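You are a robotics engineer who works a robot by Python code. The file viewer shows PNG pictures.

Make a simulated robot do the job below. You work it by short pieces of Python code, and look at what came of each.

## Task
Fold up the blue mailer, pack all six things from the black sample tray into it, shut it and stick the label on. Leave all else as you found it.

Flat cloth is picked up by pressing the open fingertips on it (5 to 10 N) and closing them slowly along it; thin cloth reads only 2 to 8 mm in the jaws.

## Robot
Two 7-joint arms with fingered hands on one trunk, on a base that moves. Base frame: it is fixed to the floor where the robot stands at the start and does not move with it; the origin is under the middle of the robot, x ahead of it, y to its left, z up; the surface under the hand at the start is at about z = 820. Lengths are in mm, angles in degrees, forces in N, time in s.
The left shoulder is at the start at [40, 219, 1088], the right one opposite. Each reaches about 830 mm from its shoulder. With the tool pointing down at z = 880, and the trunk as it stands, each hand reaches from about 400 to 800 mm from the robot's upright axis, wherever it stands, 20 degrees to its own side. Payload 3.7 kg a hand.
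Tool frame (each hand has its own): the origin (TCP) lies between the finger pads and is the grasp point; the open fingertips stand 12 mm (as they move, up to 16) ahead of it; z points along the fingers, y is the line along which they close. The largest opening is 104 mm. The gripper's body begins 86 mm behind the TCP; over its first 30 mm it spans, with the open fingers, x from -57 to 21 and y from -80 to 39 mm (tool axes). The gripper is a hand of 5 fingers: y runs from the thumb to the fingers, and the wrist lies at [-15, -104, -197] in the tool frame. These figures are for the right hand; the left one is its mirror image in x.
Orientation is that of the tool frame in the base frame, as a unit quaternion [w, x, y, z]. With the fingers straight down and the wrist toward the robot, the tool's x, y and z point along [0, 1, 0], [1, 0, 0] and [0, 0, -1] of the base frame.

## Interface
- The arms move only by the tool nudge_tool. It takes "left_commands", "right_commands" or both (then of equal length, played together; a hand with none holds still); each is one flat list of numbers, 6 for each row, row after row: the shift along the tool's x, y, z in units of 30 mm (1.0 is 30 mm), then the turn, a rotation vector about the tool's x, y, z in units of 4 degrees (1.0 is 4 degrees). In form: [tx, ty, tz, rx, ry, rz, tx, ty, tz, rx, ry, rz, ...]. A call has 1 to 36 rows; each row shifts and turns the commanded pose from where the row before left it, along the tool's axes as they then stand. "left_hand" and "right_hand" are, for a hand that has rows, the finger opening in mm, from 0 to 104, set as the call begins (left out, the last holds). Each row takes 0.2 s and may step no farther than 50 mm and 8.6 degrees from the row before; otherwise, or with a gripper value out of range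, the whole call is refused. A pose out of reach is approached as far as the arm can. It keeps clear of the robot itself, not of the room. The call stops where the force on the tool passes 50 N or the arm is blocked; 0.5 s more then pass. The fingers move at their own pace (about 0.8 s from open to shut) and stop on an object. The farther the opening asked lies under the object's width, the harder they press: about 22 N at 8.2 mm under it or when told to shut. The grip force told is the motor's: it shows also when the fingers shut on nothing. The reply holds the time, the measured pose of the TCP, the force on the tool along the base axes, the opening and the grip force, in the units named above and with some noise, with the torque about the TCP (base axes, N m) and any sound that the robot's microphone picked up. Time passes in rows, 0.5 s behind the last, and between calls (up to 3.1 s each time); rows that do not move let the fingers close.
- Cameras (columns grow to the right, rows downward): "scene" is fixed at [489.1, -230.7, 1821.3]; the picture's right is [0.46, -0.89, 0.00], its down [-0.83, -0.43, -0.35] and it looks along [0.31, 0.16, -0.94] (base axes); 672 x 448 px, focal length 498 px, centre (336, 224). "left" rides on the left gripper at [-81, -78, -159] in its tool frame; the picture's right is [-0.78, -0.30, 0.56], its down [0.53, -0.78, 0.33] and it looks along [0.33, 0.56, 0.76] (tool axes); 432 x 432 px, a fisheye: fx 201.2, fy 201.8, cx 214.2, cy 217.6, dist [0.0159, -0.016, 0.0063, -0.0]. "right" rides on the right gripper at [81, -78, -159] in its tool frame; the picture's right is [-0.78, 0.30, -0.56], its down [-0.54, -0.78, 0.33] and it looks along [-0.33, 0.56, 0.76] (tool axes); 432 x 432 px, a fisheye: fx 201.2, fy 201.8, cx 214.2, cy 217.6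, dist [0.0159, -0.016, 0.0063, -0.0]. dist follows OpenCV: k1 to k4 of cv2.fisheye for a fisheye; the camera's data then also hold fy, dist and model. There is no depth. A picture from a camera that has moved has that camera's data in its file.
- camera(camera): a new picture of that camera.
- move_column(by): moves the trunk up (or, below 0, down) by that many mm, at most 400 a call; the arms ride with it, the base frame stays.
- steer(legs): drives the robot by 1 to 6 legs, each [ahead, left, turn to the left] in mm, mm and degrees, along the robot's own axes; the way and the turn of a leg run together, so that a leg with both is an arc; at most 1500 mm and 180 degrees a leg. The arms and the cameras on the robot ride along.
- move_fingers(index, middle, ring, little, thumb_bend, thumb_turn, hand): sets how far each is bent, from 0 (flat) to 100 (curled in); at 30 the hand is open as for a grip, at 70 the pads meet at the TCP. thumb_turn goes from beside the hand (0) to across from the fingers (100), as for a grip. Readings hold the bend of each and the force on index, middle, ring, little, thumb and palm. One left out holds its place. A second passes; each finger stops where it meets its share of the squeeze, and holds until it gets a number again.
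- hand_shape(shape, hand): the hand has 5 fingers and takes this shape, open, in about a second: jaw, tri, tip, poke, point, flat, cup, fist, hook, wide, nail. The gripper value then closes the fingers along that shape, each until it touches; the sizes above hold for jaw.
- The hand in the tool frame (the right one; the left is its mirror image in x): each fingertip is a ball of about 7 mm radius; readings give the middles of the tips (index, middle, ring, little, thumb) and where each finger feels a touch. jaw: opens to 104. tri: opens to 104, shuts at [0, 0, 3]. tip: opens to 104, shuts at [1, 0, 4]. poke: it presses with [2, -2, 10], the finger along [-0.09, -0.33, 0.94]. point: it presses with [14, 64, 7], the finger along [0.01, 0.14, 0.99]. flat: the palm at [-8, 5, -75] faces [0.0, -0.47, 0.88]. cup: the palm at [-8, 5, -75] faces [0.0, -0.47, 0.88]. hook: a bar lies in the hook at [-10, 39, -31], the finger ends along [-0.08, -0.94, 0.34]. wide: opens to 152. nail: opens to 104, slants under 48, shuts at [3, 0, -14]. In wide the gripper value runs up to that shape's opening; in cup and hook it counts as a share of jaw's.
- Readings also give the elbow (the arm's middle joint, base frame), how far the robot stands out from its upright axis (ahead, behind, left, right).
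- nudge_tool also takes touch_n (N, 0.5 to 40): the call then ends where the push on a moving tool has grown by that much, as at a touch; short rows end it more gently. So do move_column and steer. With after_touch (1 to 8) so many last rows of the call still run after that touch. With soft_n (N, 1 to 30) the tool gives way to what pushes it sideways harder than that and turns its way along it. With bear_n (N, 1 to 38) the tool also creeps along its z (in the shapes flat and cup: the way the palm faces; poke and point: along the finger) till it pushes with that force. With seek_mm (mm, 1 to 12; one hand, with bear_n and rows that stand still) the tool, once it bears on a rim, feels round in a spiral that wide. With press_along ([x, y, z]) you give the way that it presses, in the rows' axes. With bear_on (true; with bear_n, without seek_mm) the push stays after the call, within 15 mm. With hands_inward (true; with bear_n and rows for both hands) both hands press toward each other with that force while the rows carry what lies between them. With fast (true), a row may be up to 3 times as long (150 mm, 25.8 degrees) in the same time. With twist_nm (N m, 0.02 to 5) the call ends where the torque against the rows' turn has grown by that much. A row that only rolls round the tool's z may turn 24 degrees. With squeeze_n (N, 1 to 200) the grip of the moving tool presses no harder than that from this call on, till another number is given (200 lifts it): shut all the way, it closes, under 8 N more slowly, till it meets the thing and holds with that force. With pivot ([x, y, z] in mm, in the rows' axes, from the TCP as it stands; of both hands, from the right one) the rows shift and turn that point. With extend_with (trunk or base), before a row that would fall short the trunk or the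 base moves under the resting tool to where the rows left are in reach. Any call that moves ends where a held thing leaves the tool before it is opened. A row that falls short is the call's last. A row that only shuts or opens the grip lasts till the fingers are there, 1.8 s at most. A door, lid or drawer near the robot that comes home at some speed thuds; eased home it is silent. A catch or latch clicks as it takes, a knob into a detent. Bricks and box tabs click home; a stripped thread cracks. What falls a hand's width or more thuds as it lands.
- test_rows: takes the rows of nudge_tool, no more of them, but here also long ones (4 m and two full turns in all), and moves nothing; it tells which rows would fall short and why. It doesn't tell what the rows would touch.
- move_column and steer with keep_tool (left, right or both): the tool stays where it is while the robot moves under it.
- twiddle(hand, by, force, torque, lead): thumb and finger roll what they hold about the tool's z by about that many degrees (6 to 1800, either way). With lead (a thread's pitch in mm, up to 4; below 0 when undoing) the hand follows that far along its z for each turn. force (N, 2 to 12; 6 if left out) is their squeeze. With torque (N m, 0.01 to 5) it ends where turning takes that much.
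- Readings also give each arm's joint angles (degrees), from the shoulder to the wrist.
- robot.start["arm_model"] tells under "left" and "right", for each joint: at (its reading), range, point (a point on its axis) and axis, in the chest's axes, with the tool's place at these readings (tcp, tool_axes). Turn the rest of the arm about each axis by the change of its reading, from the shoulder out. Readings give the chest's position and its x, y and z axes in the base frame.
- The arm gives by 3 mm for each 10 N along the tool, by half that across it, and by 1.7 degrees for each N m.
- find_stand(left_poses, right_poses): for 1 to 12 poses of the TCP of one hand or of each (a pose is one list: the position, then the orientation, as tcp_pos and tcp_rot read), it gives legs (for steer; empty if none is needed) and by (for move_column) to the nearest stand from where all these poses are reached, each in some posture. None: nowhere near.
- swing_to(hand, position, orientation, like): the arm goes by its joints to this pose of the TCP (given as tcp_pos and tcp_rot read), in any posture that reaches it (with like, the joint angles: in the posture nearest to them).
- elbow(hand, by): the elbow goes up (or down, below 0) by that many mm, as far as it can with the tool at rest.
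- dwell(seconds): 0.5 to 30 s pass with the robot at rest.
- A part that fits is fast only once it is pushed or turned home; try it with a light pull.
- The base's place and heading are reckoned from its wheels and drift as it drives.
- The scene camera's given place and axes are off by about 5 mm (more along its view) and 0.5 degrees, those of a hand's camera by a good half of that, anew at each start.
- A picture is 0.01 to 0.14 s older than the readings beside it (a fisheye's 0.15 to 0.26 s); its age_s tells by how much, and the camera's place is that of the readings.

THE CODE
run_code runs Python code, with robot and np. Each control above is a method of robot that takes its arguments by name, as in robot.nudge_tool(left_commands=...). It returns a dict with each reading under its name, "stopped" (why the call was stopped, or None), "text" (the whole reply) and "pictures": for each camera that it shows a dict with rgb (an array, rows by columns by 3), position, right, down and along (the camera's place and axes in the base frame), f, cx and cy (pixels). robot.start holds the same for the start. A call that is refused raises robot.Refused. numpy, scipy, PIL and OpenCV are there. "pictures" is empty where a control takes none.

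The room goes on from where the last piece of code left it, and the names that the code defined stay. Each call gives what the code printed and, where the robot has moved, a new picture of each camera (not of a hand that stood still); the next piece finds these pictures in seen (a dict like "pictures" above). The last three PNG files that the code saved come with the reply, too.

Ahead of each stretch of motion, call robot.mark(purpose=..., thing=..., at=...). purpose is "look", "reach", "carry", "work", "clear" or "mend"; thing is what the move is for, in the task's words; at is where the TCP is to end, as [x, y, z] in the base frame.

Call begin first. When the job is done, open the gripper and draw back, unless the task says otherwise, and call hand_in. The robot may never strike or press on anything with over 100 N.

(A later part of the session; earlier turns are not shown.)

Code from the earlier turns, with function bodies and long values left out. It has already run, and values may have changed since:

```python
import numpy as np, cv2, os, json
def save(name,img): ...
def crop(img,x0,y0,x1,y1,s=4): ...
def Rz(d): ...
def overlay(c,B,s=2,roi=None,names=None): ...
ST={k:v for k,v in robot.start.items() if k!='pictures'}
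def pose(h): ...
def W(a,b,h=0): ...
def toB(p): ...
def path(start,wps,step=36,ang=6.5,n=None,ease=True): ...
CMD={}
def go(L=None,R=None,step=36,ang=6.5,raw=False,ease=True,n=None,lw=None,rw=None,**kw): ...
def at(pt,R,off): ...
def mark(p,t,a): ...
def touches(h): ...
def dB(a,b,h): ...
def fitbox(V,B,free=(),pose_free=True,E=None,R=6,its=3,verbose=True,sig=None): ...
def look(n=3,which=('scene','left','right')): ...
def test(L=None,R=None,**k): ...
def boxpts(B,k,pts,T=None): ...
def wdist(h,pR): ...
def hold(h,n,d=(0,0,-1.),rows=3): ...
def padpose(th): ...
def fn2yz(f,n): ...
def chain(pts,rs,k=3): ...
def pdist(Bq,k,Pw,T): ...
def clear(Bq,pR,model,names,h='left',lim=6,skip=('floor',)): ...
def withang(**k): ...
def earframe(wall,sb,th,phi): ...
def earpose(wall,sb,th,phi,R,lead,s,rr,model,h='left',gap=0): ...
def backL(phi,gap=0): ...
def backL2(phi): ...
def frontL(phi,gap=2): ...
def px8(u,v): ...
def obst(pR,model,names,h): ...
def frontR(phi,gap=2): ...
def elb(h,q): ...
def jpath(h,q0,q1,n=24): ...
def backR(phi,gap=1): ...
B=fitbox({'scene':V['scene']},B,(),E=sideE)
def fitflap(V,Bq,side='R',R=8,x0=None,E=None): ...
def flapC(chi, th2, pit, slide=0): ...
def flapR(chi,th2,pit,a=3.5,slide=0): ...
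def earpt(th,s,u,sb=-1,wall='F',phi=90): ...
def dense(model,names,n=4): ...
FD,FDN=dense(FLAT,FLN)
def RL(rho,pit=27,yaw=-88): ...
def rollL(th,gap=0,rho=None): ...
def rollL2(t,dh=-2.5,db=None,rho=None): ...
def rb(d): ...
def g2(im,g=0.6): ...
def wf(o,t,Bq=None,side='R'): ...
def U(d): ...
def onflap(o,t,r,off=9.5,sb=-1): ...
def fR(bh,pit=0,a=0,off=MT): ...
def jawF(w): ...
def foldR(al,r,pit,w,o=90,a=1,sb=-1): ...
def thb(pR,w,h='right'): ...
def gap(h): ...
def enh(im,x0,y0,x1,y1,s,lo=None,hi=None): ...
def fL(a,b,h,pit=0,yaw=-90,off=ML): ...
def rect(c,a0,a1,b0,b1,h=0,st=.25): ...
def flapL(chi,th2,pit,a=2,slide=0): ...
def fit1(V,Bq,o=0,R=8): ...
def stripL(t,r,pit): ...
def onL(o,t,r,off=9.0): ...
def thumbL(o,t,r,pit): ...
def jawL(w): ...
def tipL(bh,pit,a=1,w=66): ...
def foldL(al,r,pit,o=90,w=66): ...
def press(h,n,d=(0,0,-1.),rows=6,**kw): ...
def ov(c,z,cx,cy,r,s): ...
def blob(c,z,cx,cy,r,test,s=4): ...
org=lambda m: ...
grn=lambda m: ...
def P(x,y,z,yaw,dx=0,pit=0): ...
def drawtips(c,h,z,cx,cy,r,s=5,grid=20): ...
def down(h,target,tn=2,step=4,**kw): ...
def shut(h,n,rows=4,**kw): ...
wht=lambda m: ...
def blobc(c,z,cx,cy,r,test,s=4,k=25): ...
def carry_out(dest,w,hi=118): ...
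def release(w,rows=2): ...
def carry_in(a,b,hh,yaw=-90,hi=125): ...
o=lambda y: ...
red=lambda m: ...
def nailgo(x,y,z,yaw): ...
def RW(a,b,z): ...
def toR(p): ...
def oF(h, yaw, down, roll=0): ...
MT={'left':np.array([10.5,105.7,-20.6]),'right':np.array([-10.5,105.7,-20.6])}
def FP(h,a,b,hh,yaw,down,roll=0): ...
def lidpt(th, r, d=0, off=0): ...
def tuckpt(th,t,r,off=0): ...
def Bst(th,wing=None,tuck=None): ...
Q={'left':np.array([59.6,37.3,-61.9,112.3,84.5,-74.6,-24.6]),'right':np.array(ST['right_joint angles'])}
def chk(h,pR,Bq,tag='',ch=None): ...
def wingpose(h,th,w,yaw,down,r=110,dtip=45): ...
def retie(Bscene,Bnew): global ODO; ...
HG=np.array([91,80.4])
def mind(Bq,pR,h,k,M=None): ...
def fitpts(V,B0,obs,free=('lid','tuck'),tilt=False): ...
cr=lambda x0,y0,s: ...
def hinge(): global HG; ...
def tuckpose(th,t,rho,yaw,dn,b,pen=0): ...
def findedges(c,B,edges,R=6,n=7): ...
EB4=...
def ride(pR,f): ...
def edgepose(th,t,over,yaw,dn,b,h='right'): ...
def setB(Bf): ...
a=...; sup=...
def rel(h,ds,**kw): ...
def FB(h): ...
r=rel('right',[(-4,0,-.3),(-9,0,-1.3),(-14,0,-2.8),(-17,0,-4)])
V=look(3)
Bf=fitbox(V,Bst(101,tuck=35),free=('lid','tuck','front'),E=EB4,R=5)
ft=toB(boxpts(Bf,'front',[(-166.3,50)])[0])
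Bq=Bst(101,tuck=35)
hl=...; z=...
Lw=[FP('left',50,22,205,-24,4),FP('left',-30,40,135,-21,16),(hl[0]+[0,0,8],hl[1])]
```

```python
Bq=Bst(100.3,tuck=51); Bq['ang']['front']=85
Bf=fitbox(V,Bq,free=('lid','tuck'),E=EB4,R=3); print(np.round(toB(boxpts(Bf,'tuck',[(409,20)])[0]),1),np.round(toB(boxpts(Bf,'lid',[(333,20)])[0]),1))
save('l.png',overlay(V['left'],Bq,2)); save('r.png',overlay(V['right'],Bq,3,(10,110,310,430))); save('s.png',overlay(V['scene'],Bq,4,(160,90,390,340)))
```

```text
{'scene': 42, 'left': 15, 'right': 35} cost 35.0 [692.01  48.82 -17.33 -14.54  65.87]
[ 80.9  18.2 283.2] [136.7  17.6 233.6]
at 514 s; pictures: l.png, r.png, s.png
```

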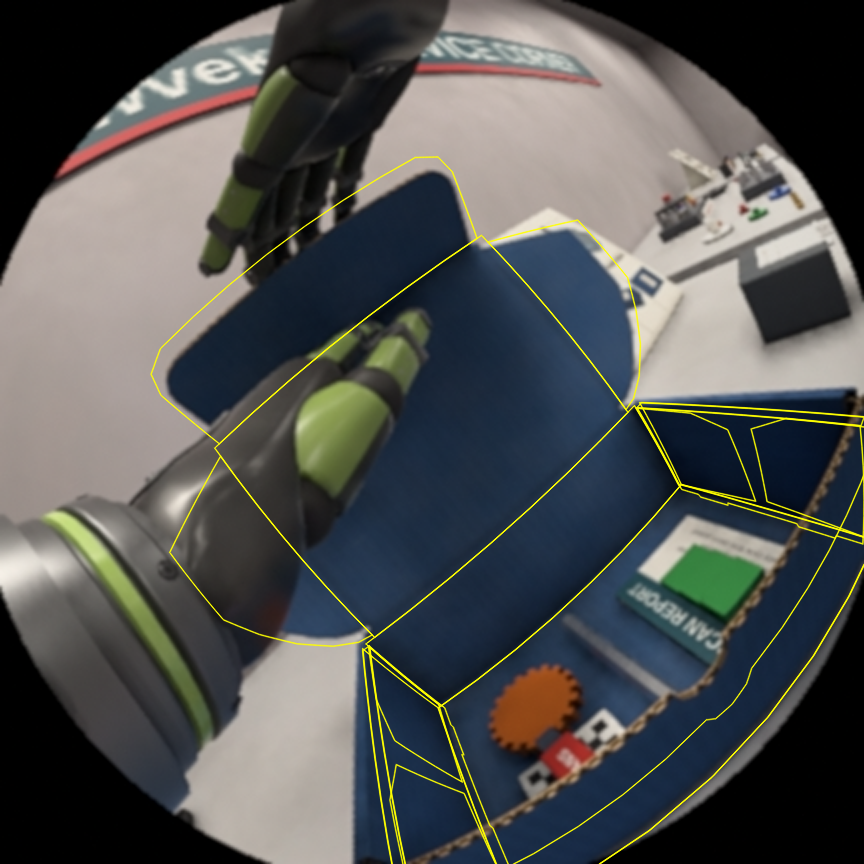

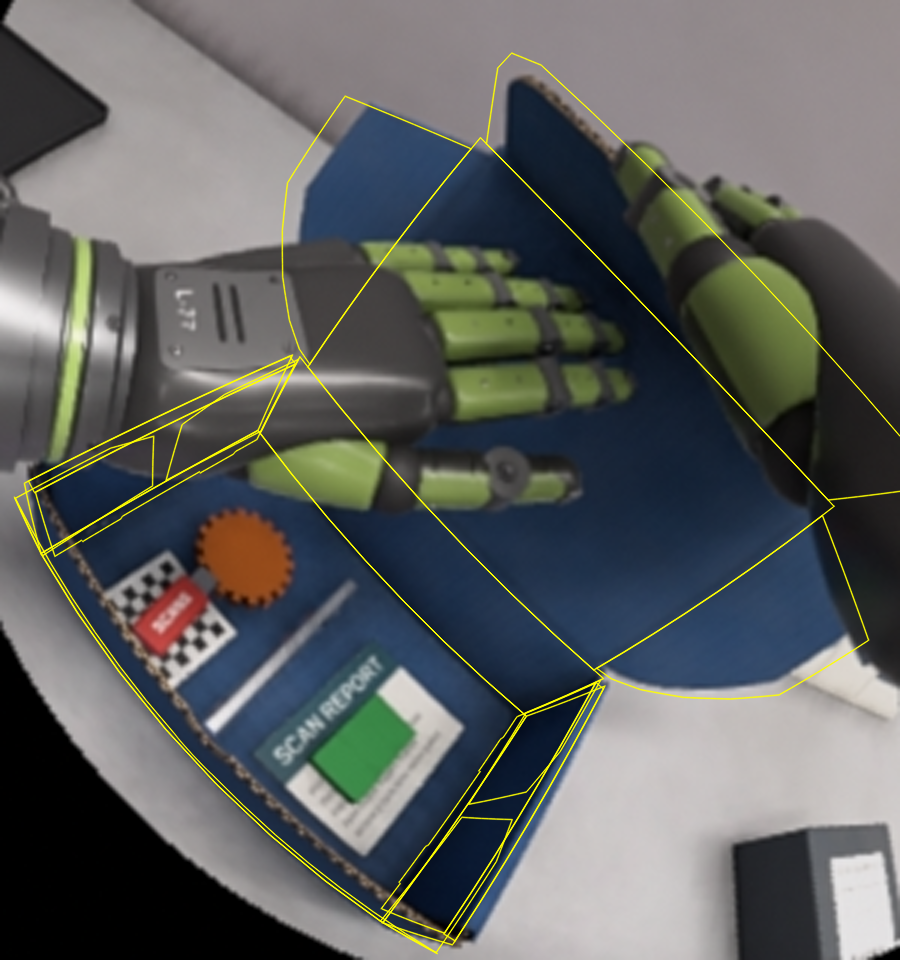

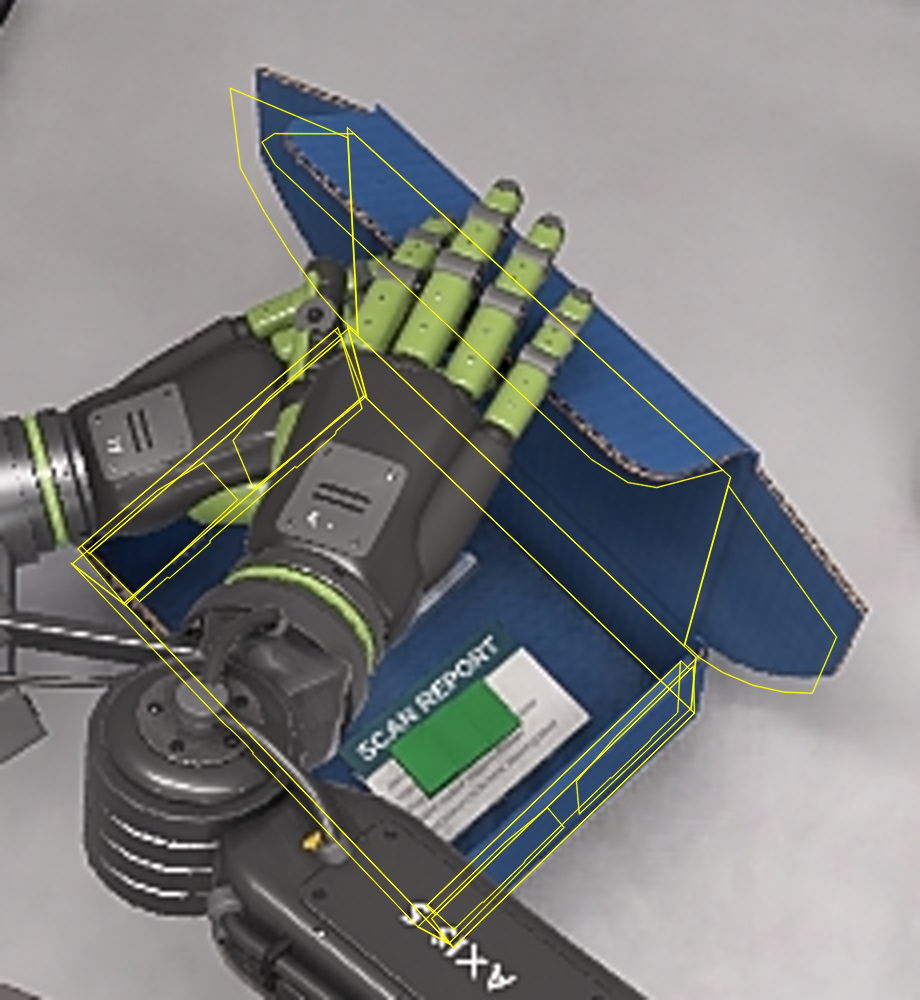

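```python
Bq=Bst(101,tuck=35); Bq['ang']['front']=85.5
for z in np.arange(120,60,-.5):
    hl=FP('left',-58,40,z,-20,20)
    if mind(Bq,hl,'left','front')[0]<0: break
print(z,mind(Bq,hl,'left','front'))
Lw=[FP('left',50,22,205,-24,4),FP('left',-28,36,140,-21,15),(hl[0]+[0,0,15],hl[1])]; CMD.pop('left',None)
mark('work','front wall of the mailer',hl[0])
r=go(L=Lw,step=28); touches('left')
hold('left',12,rows=6); print(FB('right'),ST['right_finger forces']); touches('right')
V=look(3); Bq=Bst(106,tuck=68); Bq['ang']['front']=85.5; Bf=fitbox(V,Bq,free=('lid','tuck'),E=EB4,R=5); print(np.round(toB(boxpts(Bf,'tuck',[(409,20)])[0]),1),np.round(toB(boxpts(Bf,'lid',[(333,20)])[0]),1))
save('l.png',overlay(V['left'],Bf,2)); save('s.png',overlay(V['scene'],Bf,4,(160,90,390,340)))
```

```text
81.5 (np.float64(-0.4742170737669209), 'i', array([-87.,  27.,  87.]))
t 516.6 stopped: None | left joints allow a turn about the tool's z of: [10.0, -140.0]
  left pos [570.4, 149.6, 861.9] F [0.1, 0.8, -1.5] M [0.01, 0.0, -0.01] w 0.0 ff [0.0, 0.0, 0.0, 0.0, 0.0, 0.0] gf 0.2
   left rows 9 box [-145.9   61.    39. ] err [ 0.8 -0.4  0.5] 0.1
t 518.3 stopped: None | left joints allow a turn about the tool's z of: [20.0, -140.0]
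  left pos [570.4, 148.2, 840.1] F [1.2, -0.3, 8.0] M [-0.02, -0.45, 0.05] w 95.9 ff [3.0, 0.1, 0.1, 6.1, 0.1, 0.1] gf 0.0
   left_touch: [[-13.0, 84.7, -31.6], -, -, [52.7, 61.8, -40.7], -]
    finger 0 box [-88.2  24.3  78.9]
    finger 3 box [-88.7  94.5  78.9]
[-1.4 -0.3  5.1] [5.0, 0.0, 0.0, 0.1, 0.1, 0.1]
   right_touch: [[11.6, 60.7, -46.0], -, -, -, -]
    finger 0 box [ 64.6  13.1 300.8]
{'scene': 57, 'left': 70, 'right': 63} cost 66.0 [694.54  49.88 -17.14  -4.61  45.59]
[ 65.4  20.4 298.6] [111.3  20.  239.7]
at 518 s; pictures: scene, right, left, l.png, s.png
```

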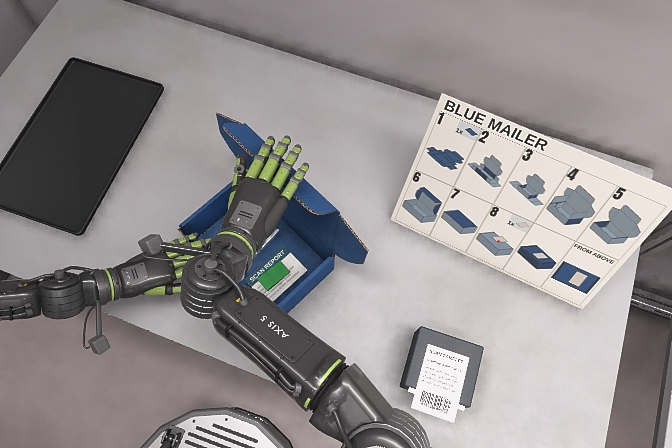

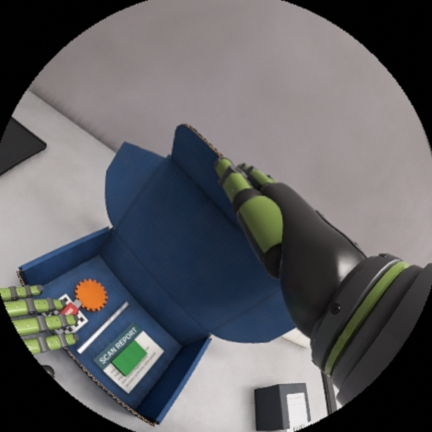

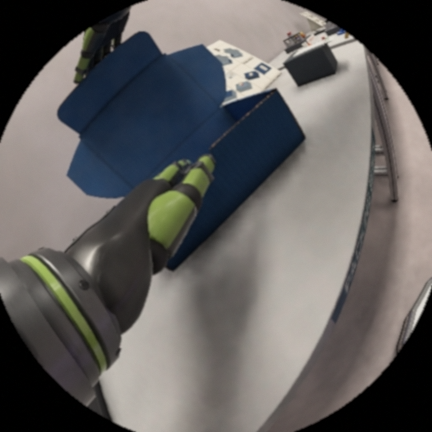

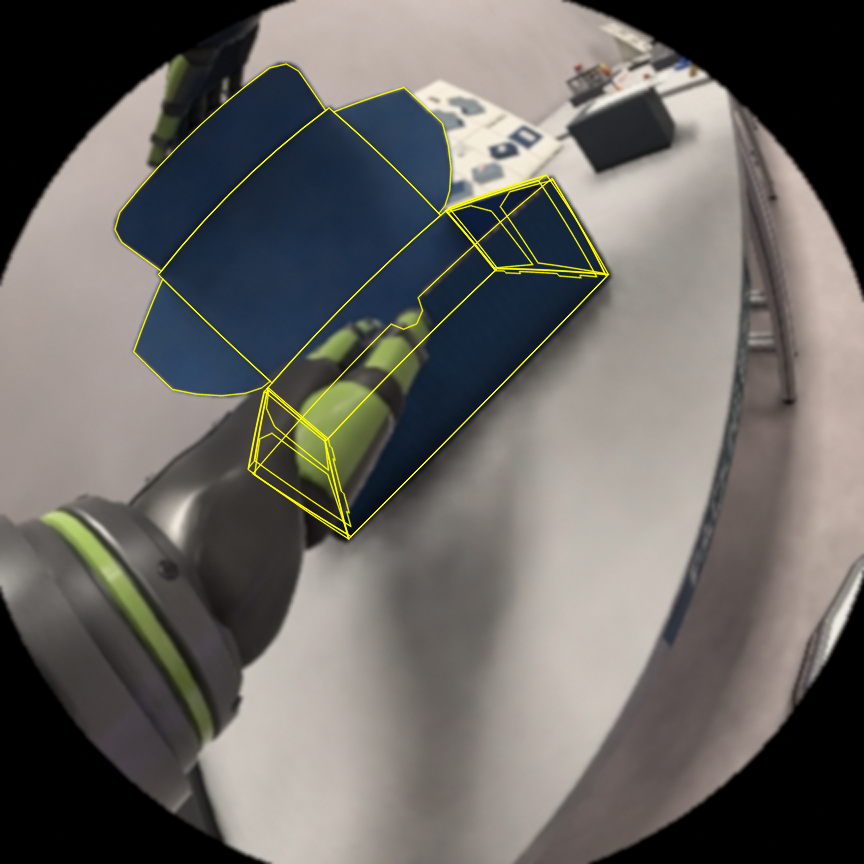

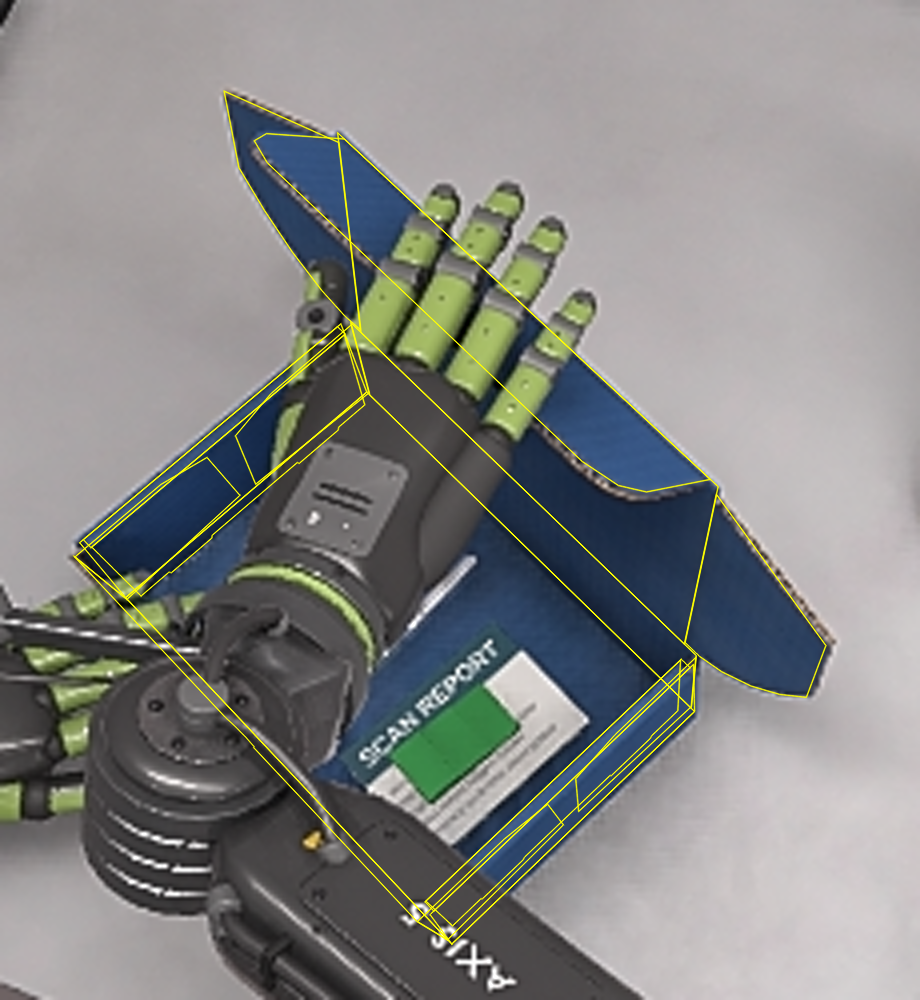

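```python
th=setB(Bf); B['ang']['front']=85.5; CH=(np.array(ST['chest position']),np.array(ST['chest axes']).T); print(th,HG,np.round(toB(CH[0])))
def wingpose(h,th,w,yaw,dn,d=47,r=98,tuck=100,pen=0):
    s=1 if h=='left' else -1; R=oF(h,-s*yaw,dn,90); wr=np.radians(w); Bq=Bst(th,w,tuck); k='wingL' if s>0 else 'wingR'
    for off in np.arange(60,0,-.5):
        dd=d*np.sin(wr)-off*np.cos(wr); bb=116.4+d*np.cos(wr)+off*np.sin(wr); p=lidpt(th,r,dd); q=at(W(p[0],s*bb,p[1]),R,MT[h])
        if mind(Bq,q,h,k)[0]<-pen: return q
wr_=[]
for w,yw,d in [(3,62,42),(15,60,42),(30,56,42),(45,52,42),(60,48,43),(75,45,44),(90,42,45),(102,42,45)]:
    q=wingpose('right',97,w,yw,15,d); wr_.append(q); print(w,np.round(toB(q[0]+q[1]@MT['right'])),mind(Bst(97,w,100),q,'right','wingR'),clear(Bst(97,w,100),q,FD,FDN,'right',lim=10))
t0=toB(pose('right')[0]+pose('right')[1]@MT['right']); print(t0)
Rw=[FP('right',t0[0]+6,t0[1],t0[2]+12,25,17),FP('right',t0[0]+10,t0[1]-15,t0[2]+45,27,16),FP('right',135,-150,340,40,14,25),FP('right',145,-245,250,54,14,65),FP('right',150,-215,178,60,15,88),(wr_[0][0]+dB(14,-4,0),wr_[0][1])]
Q['right']=np.array(ST['right_joint angles'])
for q in path(pose('right'),Rw): print(clear(Bst(93,3,24),q,FD,FDN,'right',lim=12),end=' ; ')
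test(R=Rw+wr_)
def holdpose(h,th,b,yaw,dn,over=32):
    c=lidpt(th,162.5)
    for z in np.arange(c[1]+40,c[1]-30,-.5):
        q=FP(h,c[0]+over,b,z,yaw,dn)
        if mind(Bst(th,3,100),q,h,'lid')[0]<0: return q
hq=holdpose('left',97,-45,-24,10); print(np.round(toB(hq[0]+hq[1]@MT['left'])),mind(Bst(97,3,100),hq,'left','lid'))
for t in (90,95,100,105,110,115): print(t,mind(Bst(97,3,t),hq,'left','tuck'))
```

```text
97.61210008223472 [88.   78.62] [-530. -246.  265.]
3 [ 129. -160.  172.] (np.float64(-0.11538524011905515), 'i', array([ 108., -195.,  205.])) wingR:i-0 low:l130
15 [ 113. -163.  174.] (np.float64(-0.35460226604587497), 'i', array([  93., -191.,  206.])) wingR:i-0 low:l132
30 [  95. -162.  177.] (np.float64(-0.046623527113077046), 'i', array([  75., -185.,  207.])) wingR:i-0 low:l134
45 [  80. -156.  178.] (np.float64(-0.013803124337862016), 'i', array([  75., -157.,  203.])) wingR:i-0 low:l136
60 [  69. -149.  180.] (np.float64(-0.08087506968424663), 'i', array([  64., -149.,  204.])) wingR:i-0 low:l137
75 [  60. -138.  181.] (np.float64(-0.38606830669584014), 'i', array([  55., -138.,  205.])) wingR:i-0 low:l138
90 [  55. -125.  181.] (np.float64(-0.25900105123558603), 'm', array([  55., -125.,  182.])) wingR:m-0 low:l139
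102 [  54. -116.  181.] (np.float64(-0.10609997361506807), 'm', array([  54., -116.,  182.])) wingR:m-0 low:l139
[118.9   14.84 296.7 ]
tuck:i5 low:t307 ;  low:t331 ;  low:l332 ;  low:l327 ;  low:l321 ;  low:l314 ;  low:l303 ;  low:l288 ;  low:l271 ;  low:l252 ;  low:l233 ;  low:l214 ;  low:l194 ;  low:l172 ;  low:l151 ;  low:l135 ;  low:l131 ;  low:l130 ; 22 rows: every row is in reach
[140. -45. 249.] (np.float64(-0.11508898151087088), 'i', array([109., -56., 250.]))
90 (np.float64(-9.257519742940469), 't', array([ 68., -70., 245.]))
95 (np.float64(-11.969259163050777), 't', array([ 37., -46., 243.]))
100 (np.float64(-6.934621697892082), 't', array([ 32., -42., 242.]))
105 (np.float64(-0.4596075160029862), 't', array([ 32., -42., 242.]))
110 (np.float64(-0.11508762451348709), 'i', array([109., -56., 250.]))
115 (np.float64(-0.1150876466679911), 'i', array([109., -56., 250.]))
at 518 s; pictures: scene
```

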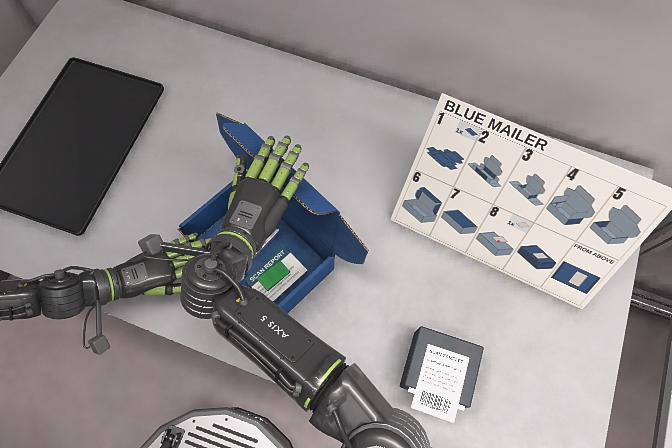

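```python
import time, inspect
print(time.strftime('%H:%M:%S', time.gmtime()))
V=look('ctx')
print(B, HG)
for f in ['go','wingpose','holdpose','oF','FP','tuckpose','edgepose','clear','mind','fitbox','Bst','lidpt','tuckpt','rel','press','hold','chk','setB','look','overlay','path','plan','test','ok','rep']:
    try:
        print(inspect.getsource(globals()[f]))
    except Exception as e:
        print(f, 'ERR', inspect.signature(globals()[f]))
```

```text
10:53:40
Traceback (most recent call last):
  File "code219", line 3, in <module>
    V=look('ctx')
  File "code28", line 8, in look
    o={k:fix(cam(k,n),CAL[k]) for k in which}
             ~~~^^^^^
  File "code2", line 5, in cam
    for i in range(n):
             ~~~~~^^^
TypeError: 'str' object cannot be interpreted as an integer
at 518 s; pictures: none, as the robot has not moved
```

```python
V=look(3)
print(B, HG)
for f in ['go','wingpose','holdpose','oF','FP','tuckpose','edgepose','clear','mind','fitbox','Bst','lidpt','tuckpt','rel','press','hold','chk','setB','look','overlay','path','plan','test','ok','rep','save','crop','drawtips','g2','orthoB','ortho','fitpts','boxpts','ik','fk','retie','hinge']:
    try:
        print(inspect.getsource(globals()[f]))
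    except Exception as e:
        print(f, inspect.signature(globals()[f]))
```

```text
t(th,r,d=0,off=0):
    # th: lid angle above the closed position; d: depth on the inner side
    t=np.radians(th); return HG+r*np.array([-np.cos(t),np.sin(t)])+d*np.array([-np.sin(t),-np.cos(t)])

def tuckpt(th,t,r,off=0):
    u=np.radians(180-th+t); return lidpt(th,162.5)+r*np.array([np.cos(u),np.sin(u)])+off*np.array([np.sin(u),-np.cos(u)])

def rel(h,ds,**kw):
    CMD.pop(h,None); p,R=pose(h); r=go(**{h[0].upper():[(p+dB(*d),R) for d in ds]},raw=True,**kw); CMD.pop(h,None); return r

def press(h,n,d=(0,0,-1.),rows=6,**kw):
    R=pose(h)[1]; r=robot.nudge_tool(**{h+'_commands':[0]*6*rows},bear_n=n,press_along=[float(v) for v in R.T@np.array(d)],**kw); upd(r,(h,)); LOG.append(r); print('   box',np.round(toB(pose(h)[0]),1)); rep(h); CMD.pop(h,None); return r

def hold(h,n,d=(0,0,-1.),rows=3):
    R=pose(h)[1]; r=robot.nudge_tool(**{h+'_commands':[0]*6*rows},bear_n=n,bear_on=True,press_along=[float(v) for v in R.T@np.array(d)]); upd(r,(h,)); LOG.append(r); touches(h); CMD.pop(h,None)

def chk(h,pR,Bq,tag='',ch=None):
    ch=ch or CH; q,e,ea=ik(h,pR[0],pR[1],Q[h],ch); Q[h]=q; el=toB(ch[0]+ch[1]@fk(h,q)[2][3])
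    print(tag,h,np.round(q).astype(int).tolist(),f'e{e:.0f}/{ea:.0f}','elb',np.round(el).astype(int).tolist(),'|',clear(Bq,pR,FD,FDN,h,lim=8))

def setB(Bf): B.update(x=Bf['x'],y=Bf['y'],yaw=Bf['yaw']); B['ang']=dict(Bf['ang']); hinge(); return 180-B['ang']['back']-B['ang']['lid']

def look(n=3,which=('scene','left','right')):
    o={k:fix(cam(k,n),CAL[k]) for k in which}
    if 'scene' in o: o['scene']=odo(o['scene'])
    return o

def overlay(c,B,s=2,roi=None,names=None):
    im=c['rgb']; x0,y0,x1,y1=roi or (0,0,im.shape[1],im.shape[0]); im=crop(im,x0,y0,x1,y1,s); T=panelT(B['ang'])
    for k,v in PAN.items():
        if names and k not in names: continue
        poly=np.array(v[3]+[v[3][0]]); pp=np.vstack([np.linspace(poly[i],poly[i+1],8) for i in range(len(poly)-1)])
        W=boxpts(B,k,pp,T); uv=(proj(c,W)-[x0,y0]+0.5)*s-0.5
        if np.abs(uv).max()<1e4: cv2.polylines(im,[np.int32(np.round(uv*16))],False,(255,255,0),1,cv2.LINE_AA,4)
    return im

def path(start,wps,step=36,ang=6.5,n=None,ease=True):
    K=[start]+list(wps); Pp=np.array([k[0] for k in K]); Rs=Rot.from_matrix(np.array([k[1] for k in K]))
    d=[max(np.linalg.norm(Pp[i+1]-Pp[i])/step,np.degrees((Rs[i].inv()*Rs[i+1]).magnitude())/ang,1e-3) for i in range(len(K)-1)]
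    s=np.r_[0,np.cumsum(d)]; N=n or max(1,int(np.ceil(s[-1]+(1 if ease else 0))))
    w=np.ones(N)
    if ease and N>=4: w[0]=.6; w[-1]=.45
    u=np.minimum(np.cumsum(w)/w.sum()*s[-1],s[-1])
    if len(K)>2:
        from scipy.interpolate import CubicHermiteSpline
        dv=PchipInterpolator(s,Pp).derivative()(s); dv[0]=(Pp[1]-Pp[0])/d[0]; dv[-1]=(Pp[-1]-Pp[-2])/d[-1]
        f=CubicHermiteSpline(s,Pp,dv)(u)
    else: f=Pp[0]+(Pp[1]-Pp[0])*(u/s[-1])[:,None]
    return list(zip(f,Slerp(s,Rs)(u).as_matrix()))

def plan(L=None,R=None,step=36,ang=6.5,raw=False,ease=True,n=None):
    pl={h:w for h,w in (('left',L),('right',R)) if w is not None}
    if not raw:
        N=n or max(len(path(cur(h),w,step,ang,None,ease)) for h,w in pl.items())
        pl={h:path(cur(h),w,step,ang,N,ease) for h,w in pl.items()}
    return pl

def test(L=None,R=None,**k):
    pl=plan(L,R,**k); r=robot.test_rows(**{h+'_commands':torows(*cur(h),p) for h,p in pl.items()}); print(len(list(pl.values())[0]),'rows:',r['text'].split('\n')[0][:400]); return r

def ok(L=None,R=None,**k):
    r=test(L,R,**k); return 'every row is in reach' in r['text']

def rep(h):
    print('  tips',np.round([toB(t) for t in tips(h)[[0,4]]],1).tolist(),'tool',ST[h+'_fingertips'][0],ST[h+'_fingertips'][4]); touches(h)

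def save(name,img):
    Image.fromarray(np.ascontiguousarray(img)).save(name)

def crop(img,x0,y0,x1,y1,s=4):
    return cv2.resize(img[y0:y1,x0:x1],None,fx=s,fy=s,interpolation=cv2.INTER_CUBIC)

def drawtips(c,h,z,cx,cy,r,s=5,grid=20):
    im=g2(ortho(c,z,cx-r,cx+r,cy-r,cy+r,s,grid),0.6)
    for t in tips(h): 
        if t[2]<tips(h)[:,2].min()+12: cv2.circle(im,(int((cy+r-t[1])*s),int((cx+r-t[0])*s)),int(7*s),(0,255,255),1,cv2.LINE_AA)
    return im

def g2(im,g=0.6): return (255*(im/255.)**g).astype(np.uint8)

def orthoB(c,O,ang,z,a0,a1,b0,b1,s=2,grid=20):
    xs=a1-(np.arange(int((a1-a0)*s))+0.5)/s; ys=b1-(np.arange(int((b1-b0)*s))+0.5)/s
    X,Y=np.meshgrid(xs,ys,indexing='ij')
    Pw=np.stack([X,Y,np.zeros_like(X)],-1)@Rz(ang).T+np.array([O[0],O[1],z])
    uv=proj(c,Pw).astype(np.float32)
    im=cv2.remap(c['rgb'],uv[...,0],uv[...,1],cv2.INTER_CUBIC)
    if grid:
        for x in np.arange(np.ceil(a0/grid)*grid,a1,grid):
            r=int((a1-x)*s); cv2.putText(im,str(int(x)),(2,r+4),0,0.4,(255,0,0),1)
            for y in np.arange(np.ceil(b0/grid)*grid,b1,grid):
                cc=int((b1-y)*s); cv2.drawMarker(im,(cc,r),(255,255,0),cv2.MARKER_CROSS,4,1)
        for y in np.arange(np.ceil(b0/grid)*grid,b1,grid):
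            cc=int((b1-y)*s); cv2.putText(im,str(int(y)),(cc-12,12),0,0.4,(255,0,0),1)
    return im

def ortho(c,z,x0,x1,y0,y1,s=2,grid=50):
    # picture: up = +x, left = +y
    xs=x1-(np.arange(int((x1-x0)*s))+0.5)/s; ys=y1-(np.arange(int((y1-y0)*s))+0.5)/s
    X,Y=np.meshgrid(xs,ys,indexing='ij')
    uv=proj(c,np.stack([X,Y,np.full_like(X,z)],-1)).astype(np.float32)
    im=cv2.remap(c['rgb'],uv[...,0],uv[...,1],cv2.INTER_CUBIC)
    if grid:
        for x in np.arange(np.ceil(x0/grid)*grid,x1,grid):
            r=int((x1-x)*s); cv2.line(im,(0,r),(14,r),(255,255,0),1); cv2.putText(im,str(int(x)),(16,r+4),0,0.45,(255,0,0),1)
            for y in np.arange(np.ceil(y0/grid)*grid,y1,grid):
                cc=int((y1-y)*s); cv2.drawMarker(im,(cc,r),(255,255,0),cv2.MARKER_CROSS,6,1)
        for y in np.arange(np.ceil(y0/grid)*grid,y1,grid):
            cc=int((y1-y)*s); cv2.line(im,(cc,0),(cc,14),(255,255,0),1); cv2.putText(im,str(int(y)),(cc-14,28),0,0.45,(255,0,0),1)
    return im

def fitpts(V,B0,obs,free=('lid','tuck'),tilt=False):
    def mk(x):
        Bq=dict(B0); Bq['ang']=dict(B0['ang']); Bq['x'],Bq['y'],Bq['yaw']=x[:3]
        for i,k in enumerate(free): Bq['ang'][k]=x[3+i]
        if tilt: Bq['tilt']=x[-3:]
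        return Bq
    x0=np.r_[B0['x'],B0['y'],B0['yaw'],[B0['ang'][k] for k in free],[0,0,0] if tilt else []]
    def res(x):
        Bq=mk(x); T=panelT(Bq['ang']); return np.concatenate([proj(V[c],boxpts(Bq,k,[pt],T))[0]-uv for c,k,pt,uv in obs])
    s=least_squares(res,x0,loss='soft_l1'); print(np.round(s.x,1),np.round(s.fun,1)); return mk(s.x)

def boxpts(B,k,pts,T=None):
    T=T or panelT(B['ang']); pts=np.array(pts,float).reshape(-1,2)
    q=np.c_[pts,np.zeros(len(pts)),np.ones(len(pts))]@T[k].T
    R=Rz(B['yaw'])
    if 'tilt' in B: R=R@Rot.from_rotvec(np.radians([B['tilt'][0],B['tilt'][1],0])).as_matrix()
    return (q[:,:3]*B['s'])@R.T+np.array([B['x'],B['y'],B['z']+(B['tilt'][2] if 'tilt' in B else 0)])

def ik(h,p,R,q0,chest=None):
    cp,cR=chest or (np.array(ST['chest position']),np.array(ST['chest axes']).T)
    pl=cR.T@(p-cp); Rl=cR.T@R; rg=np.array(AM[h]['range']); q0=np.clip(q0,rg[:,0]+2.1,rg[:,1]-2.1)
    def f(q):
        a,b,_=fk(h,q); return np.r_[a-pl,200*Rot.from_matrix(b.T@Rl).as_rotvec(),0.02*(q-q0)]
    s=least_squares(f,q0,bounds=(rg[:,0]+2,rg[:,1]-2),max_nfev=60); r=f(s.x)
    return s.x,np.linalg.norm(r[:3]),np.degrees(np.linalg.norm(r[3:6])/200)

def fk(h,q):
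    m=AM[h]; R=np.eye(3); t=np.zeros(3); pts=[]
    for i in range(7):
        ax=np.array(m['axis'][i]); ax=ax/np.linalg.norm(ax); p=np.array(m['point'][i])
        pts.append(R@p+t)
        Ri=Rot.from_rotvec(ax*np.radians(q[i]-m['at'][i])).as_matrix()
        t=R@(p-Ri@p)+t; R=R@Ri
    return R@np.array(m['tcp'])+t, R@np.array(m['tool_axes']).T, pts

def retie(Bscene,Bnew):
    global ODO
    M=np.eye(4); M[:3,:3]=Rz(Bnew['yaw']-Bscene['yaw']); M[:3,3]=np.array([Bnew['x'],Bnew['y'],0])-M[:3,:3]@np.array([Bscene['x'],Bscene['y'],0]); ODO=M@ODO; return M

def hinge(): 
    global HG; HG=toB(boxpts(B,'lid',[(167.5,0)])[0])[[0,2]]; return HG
at 518 s; pictures: none, as the robot has not moved
```

```python
print(B, HG)
save('a.png',overlay(V['scene'],B,3,(150,60,450,330)))
save('b.png',np.hstack([overlay(V['left'],B,2),overlay(V['right'],B,2)]))
save('c.png',crop(V['scene']['rgb'],0,0,672,448,2))
```

```text
{'x': np.float64(694.5378557521301), 'y': np.float64(49.877316604621384), 'yaw': np.float64(-17.136132932786577), 'z': np.float64(822.9213464283334), 's': np.float64(0.9821499328335627), 'ang': {'front': 85.5, 'earFL': 90, 'earFR': 90, 'back': 87, 'lid': np.float64(-4.612100082234715), 'wingL': np.float64(7.27810651850515), 'earBL': 90, 'earBR': 90, 'outR': 90, 'topR': 90, 'inR': 90, 'outL': 90, 'topL': 90, 'inL': 90, 'wingR': np.float64(4.036640273474557), 'tuck': np.float64(45.59243082596246)}, 'tilt': [0, 0, -2.0]} [88.   78.62]
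at 518 s; pictures: a.png, b.png, c.png
```

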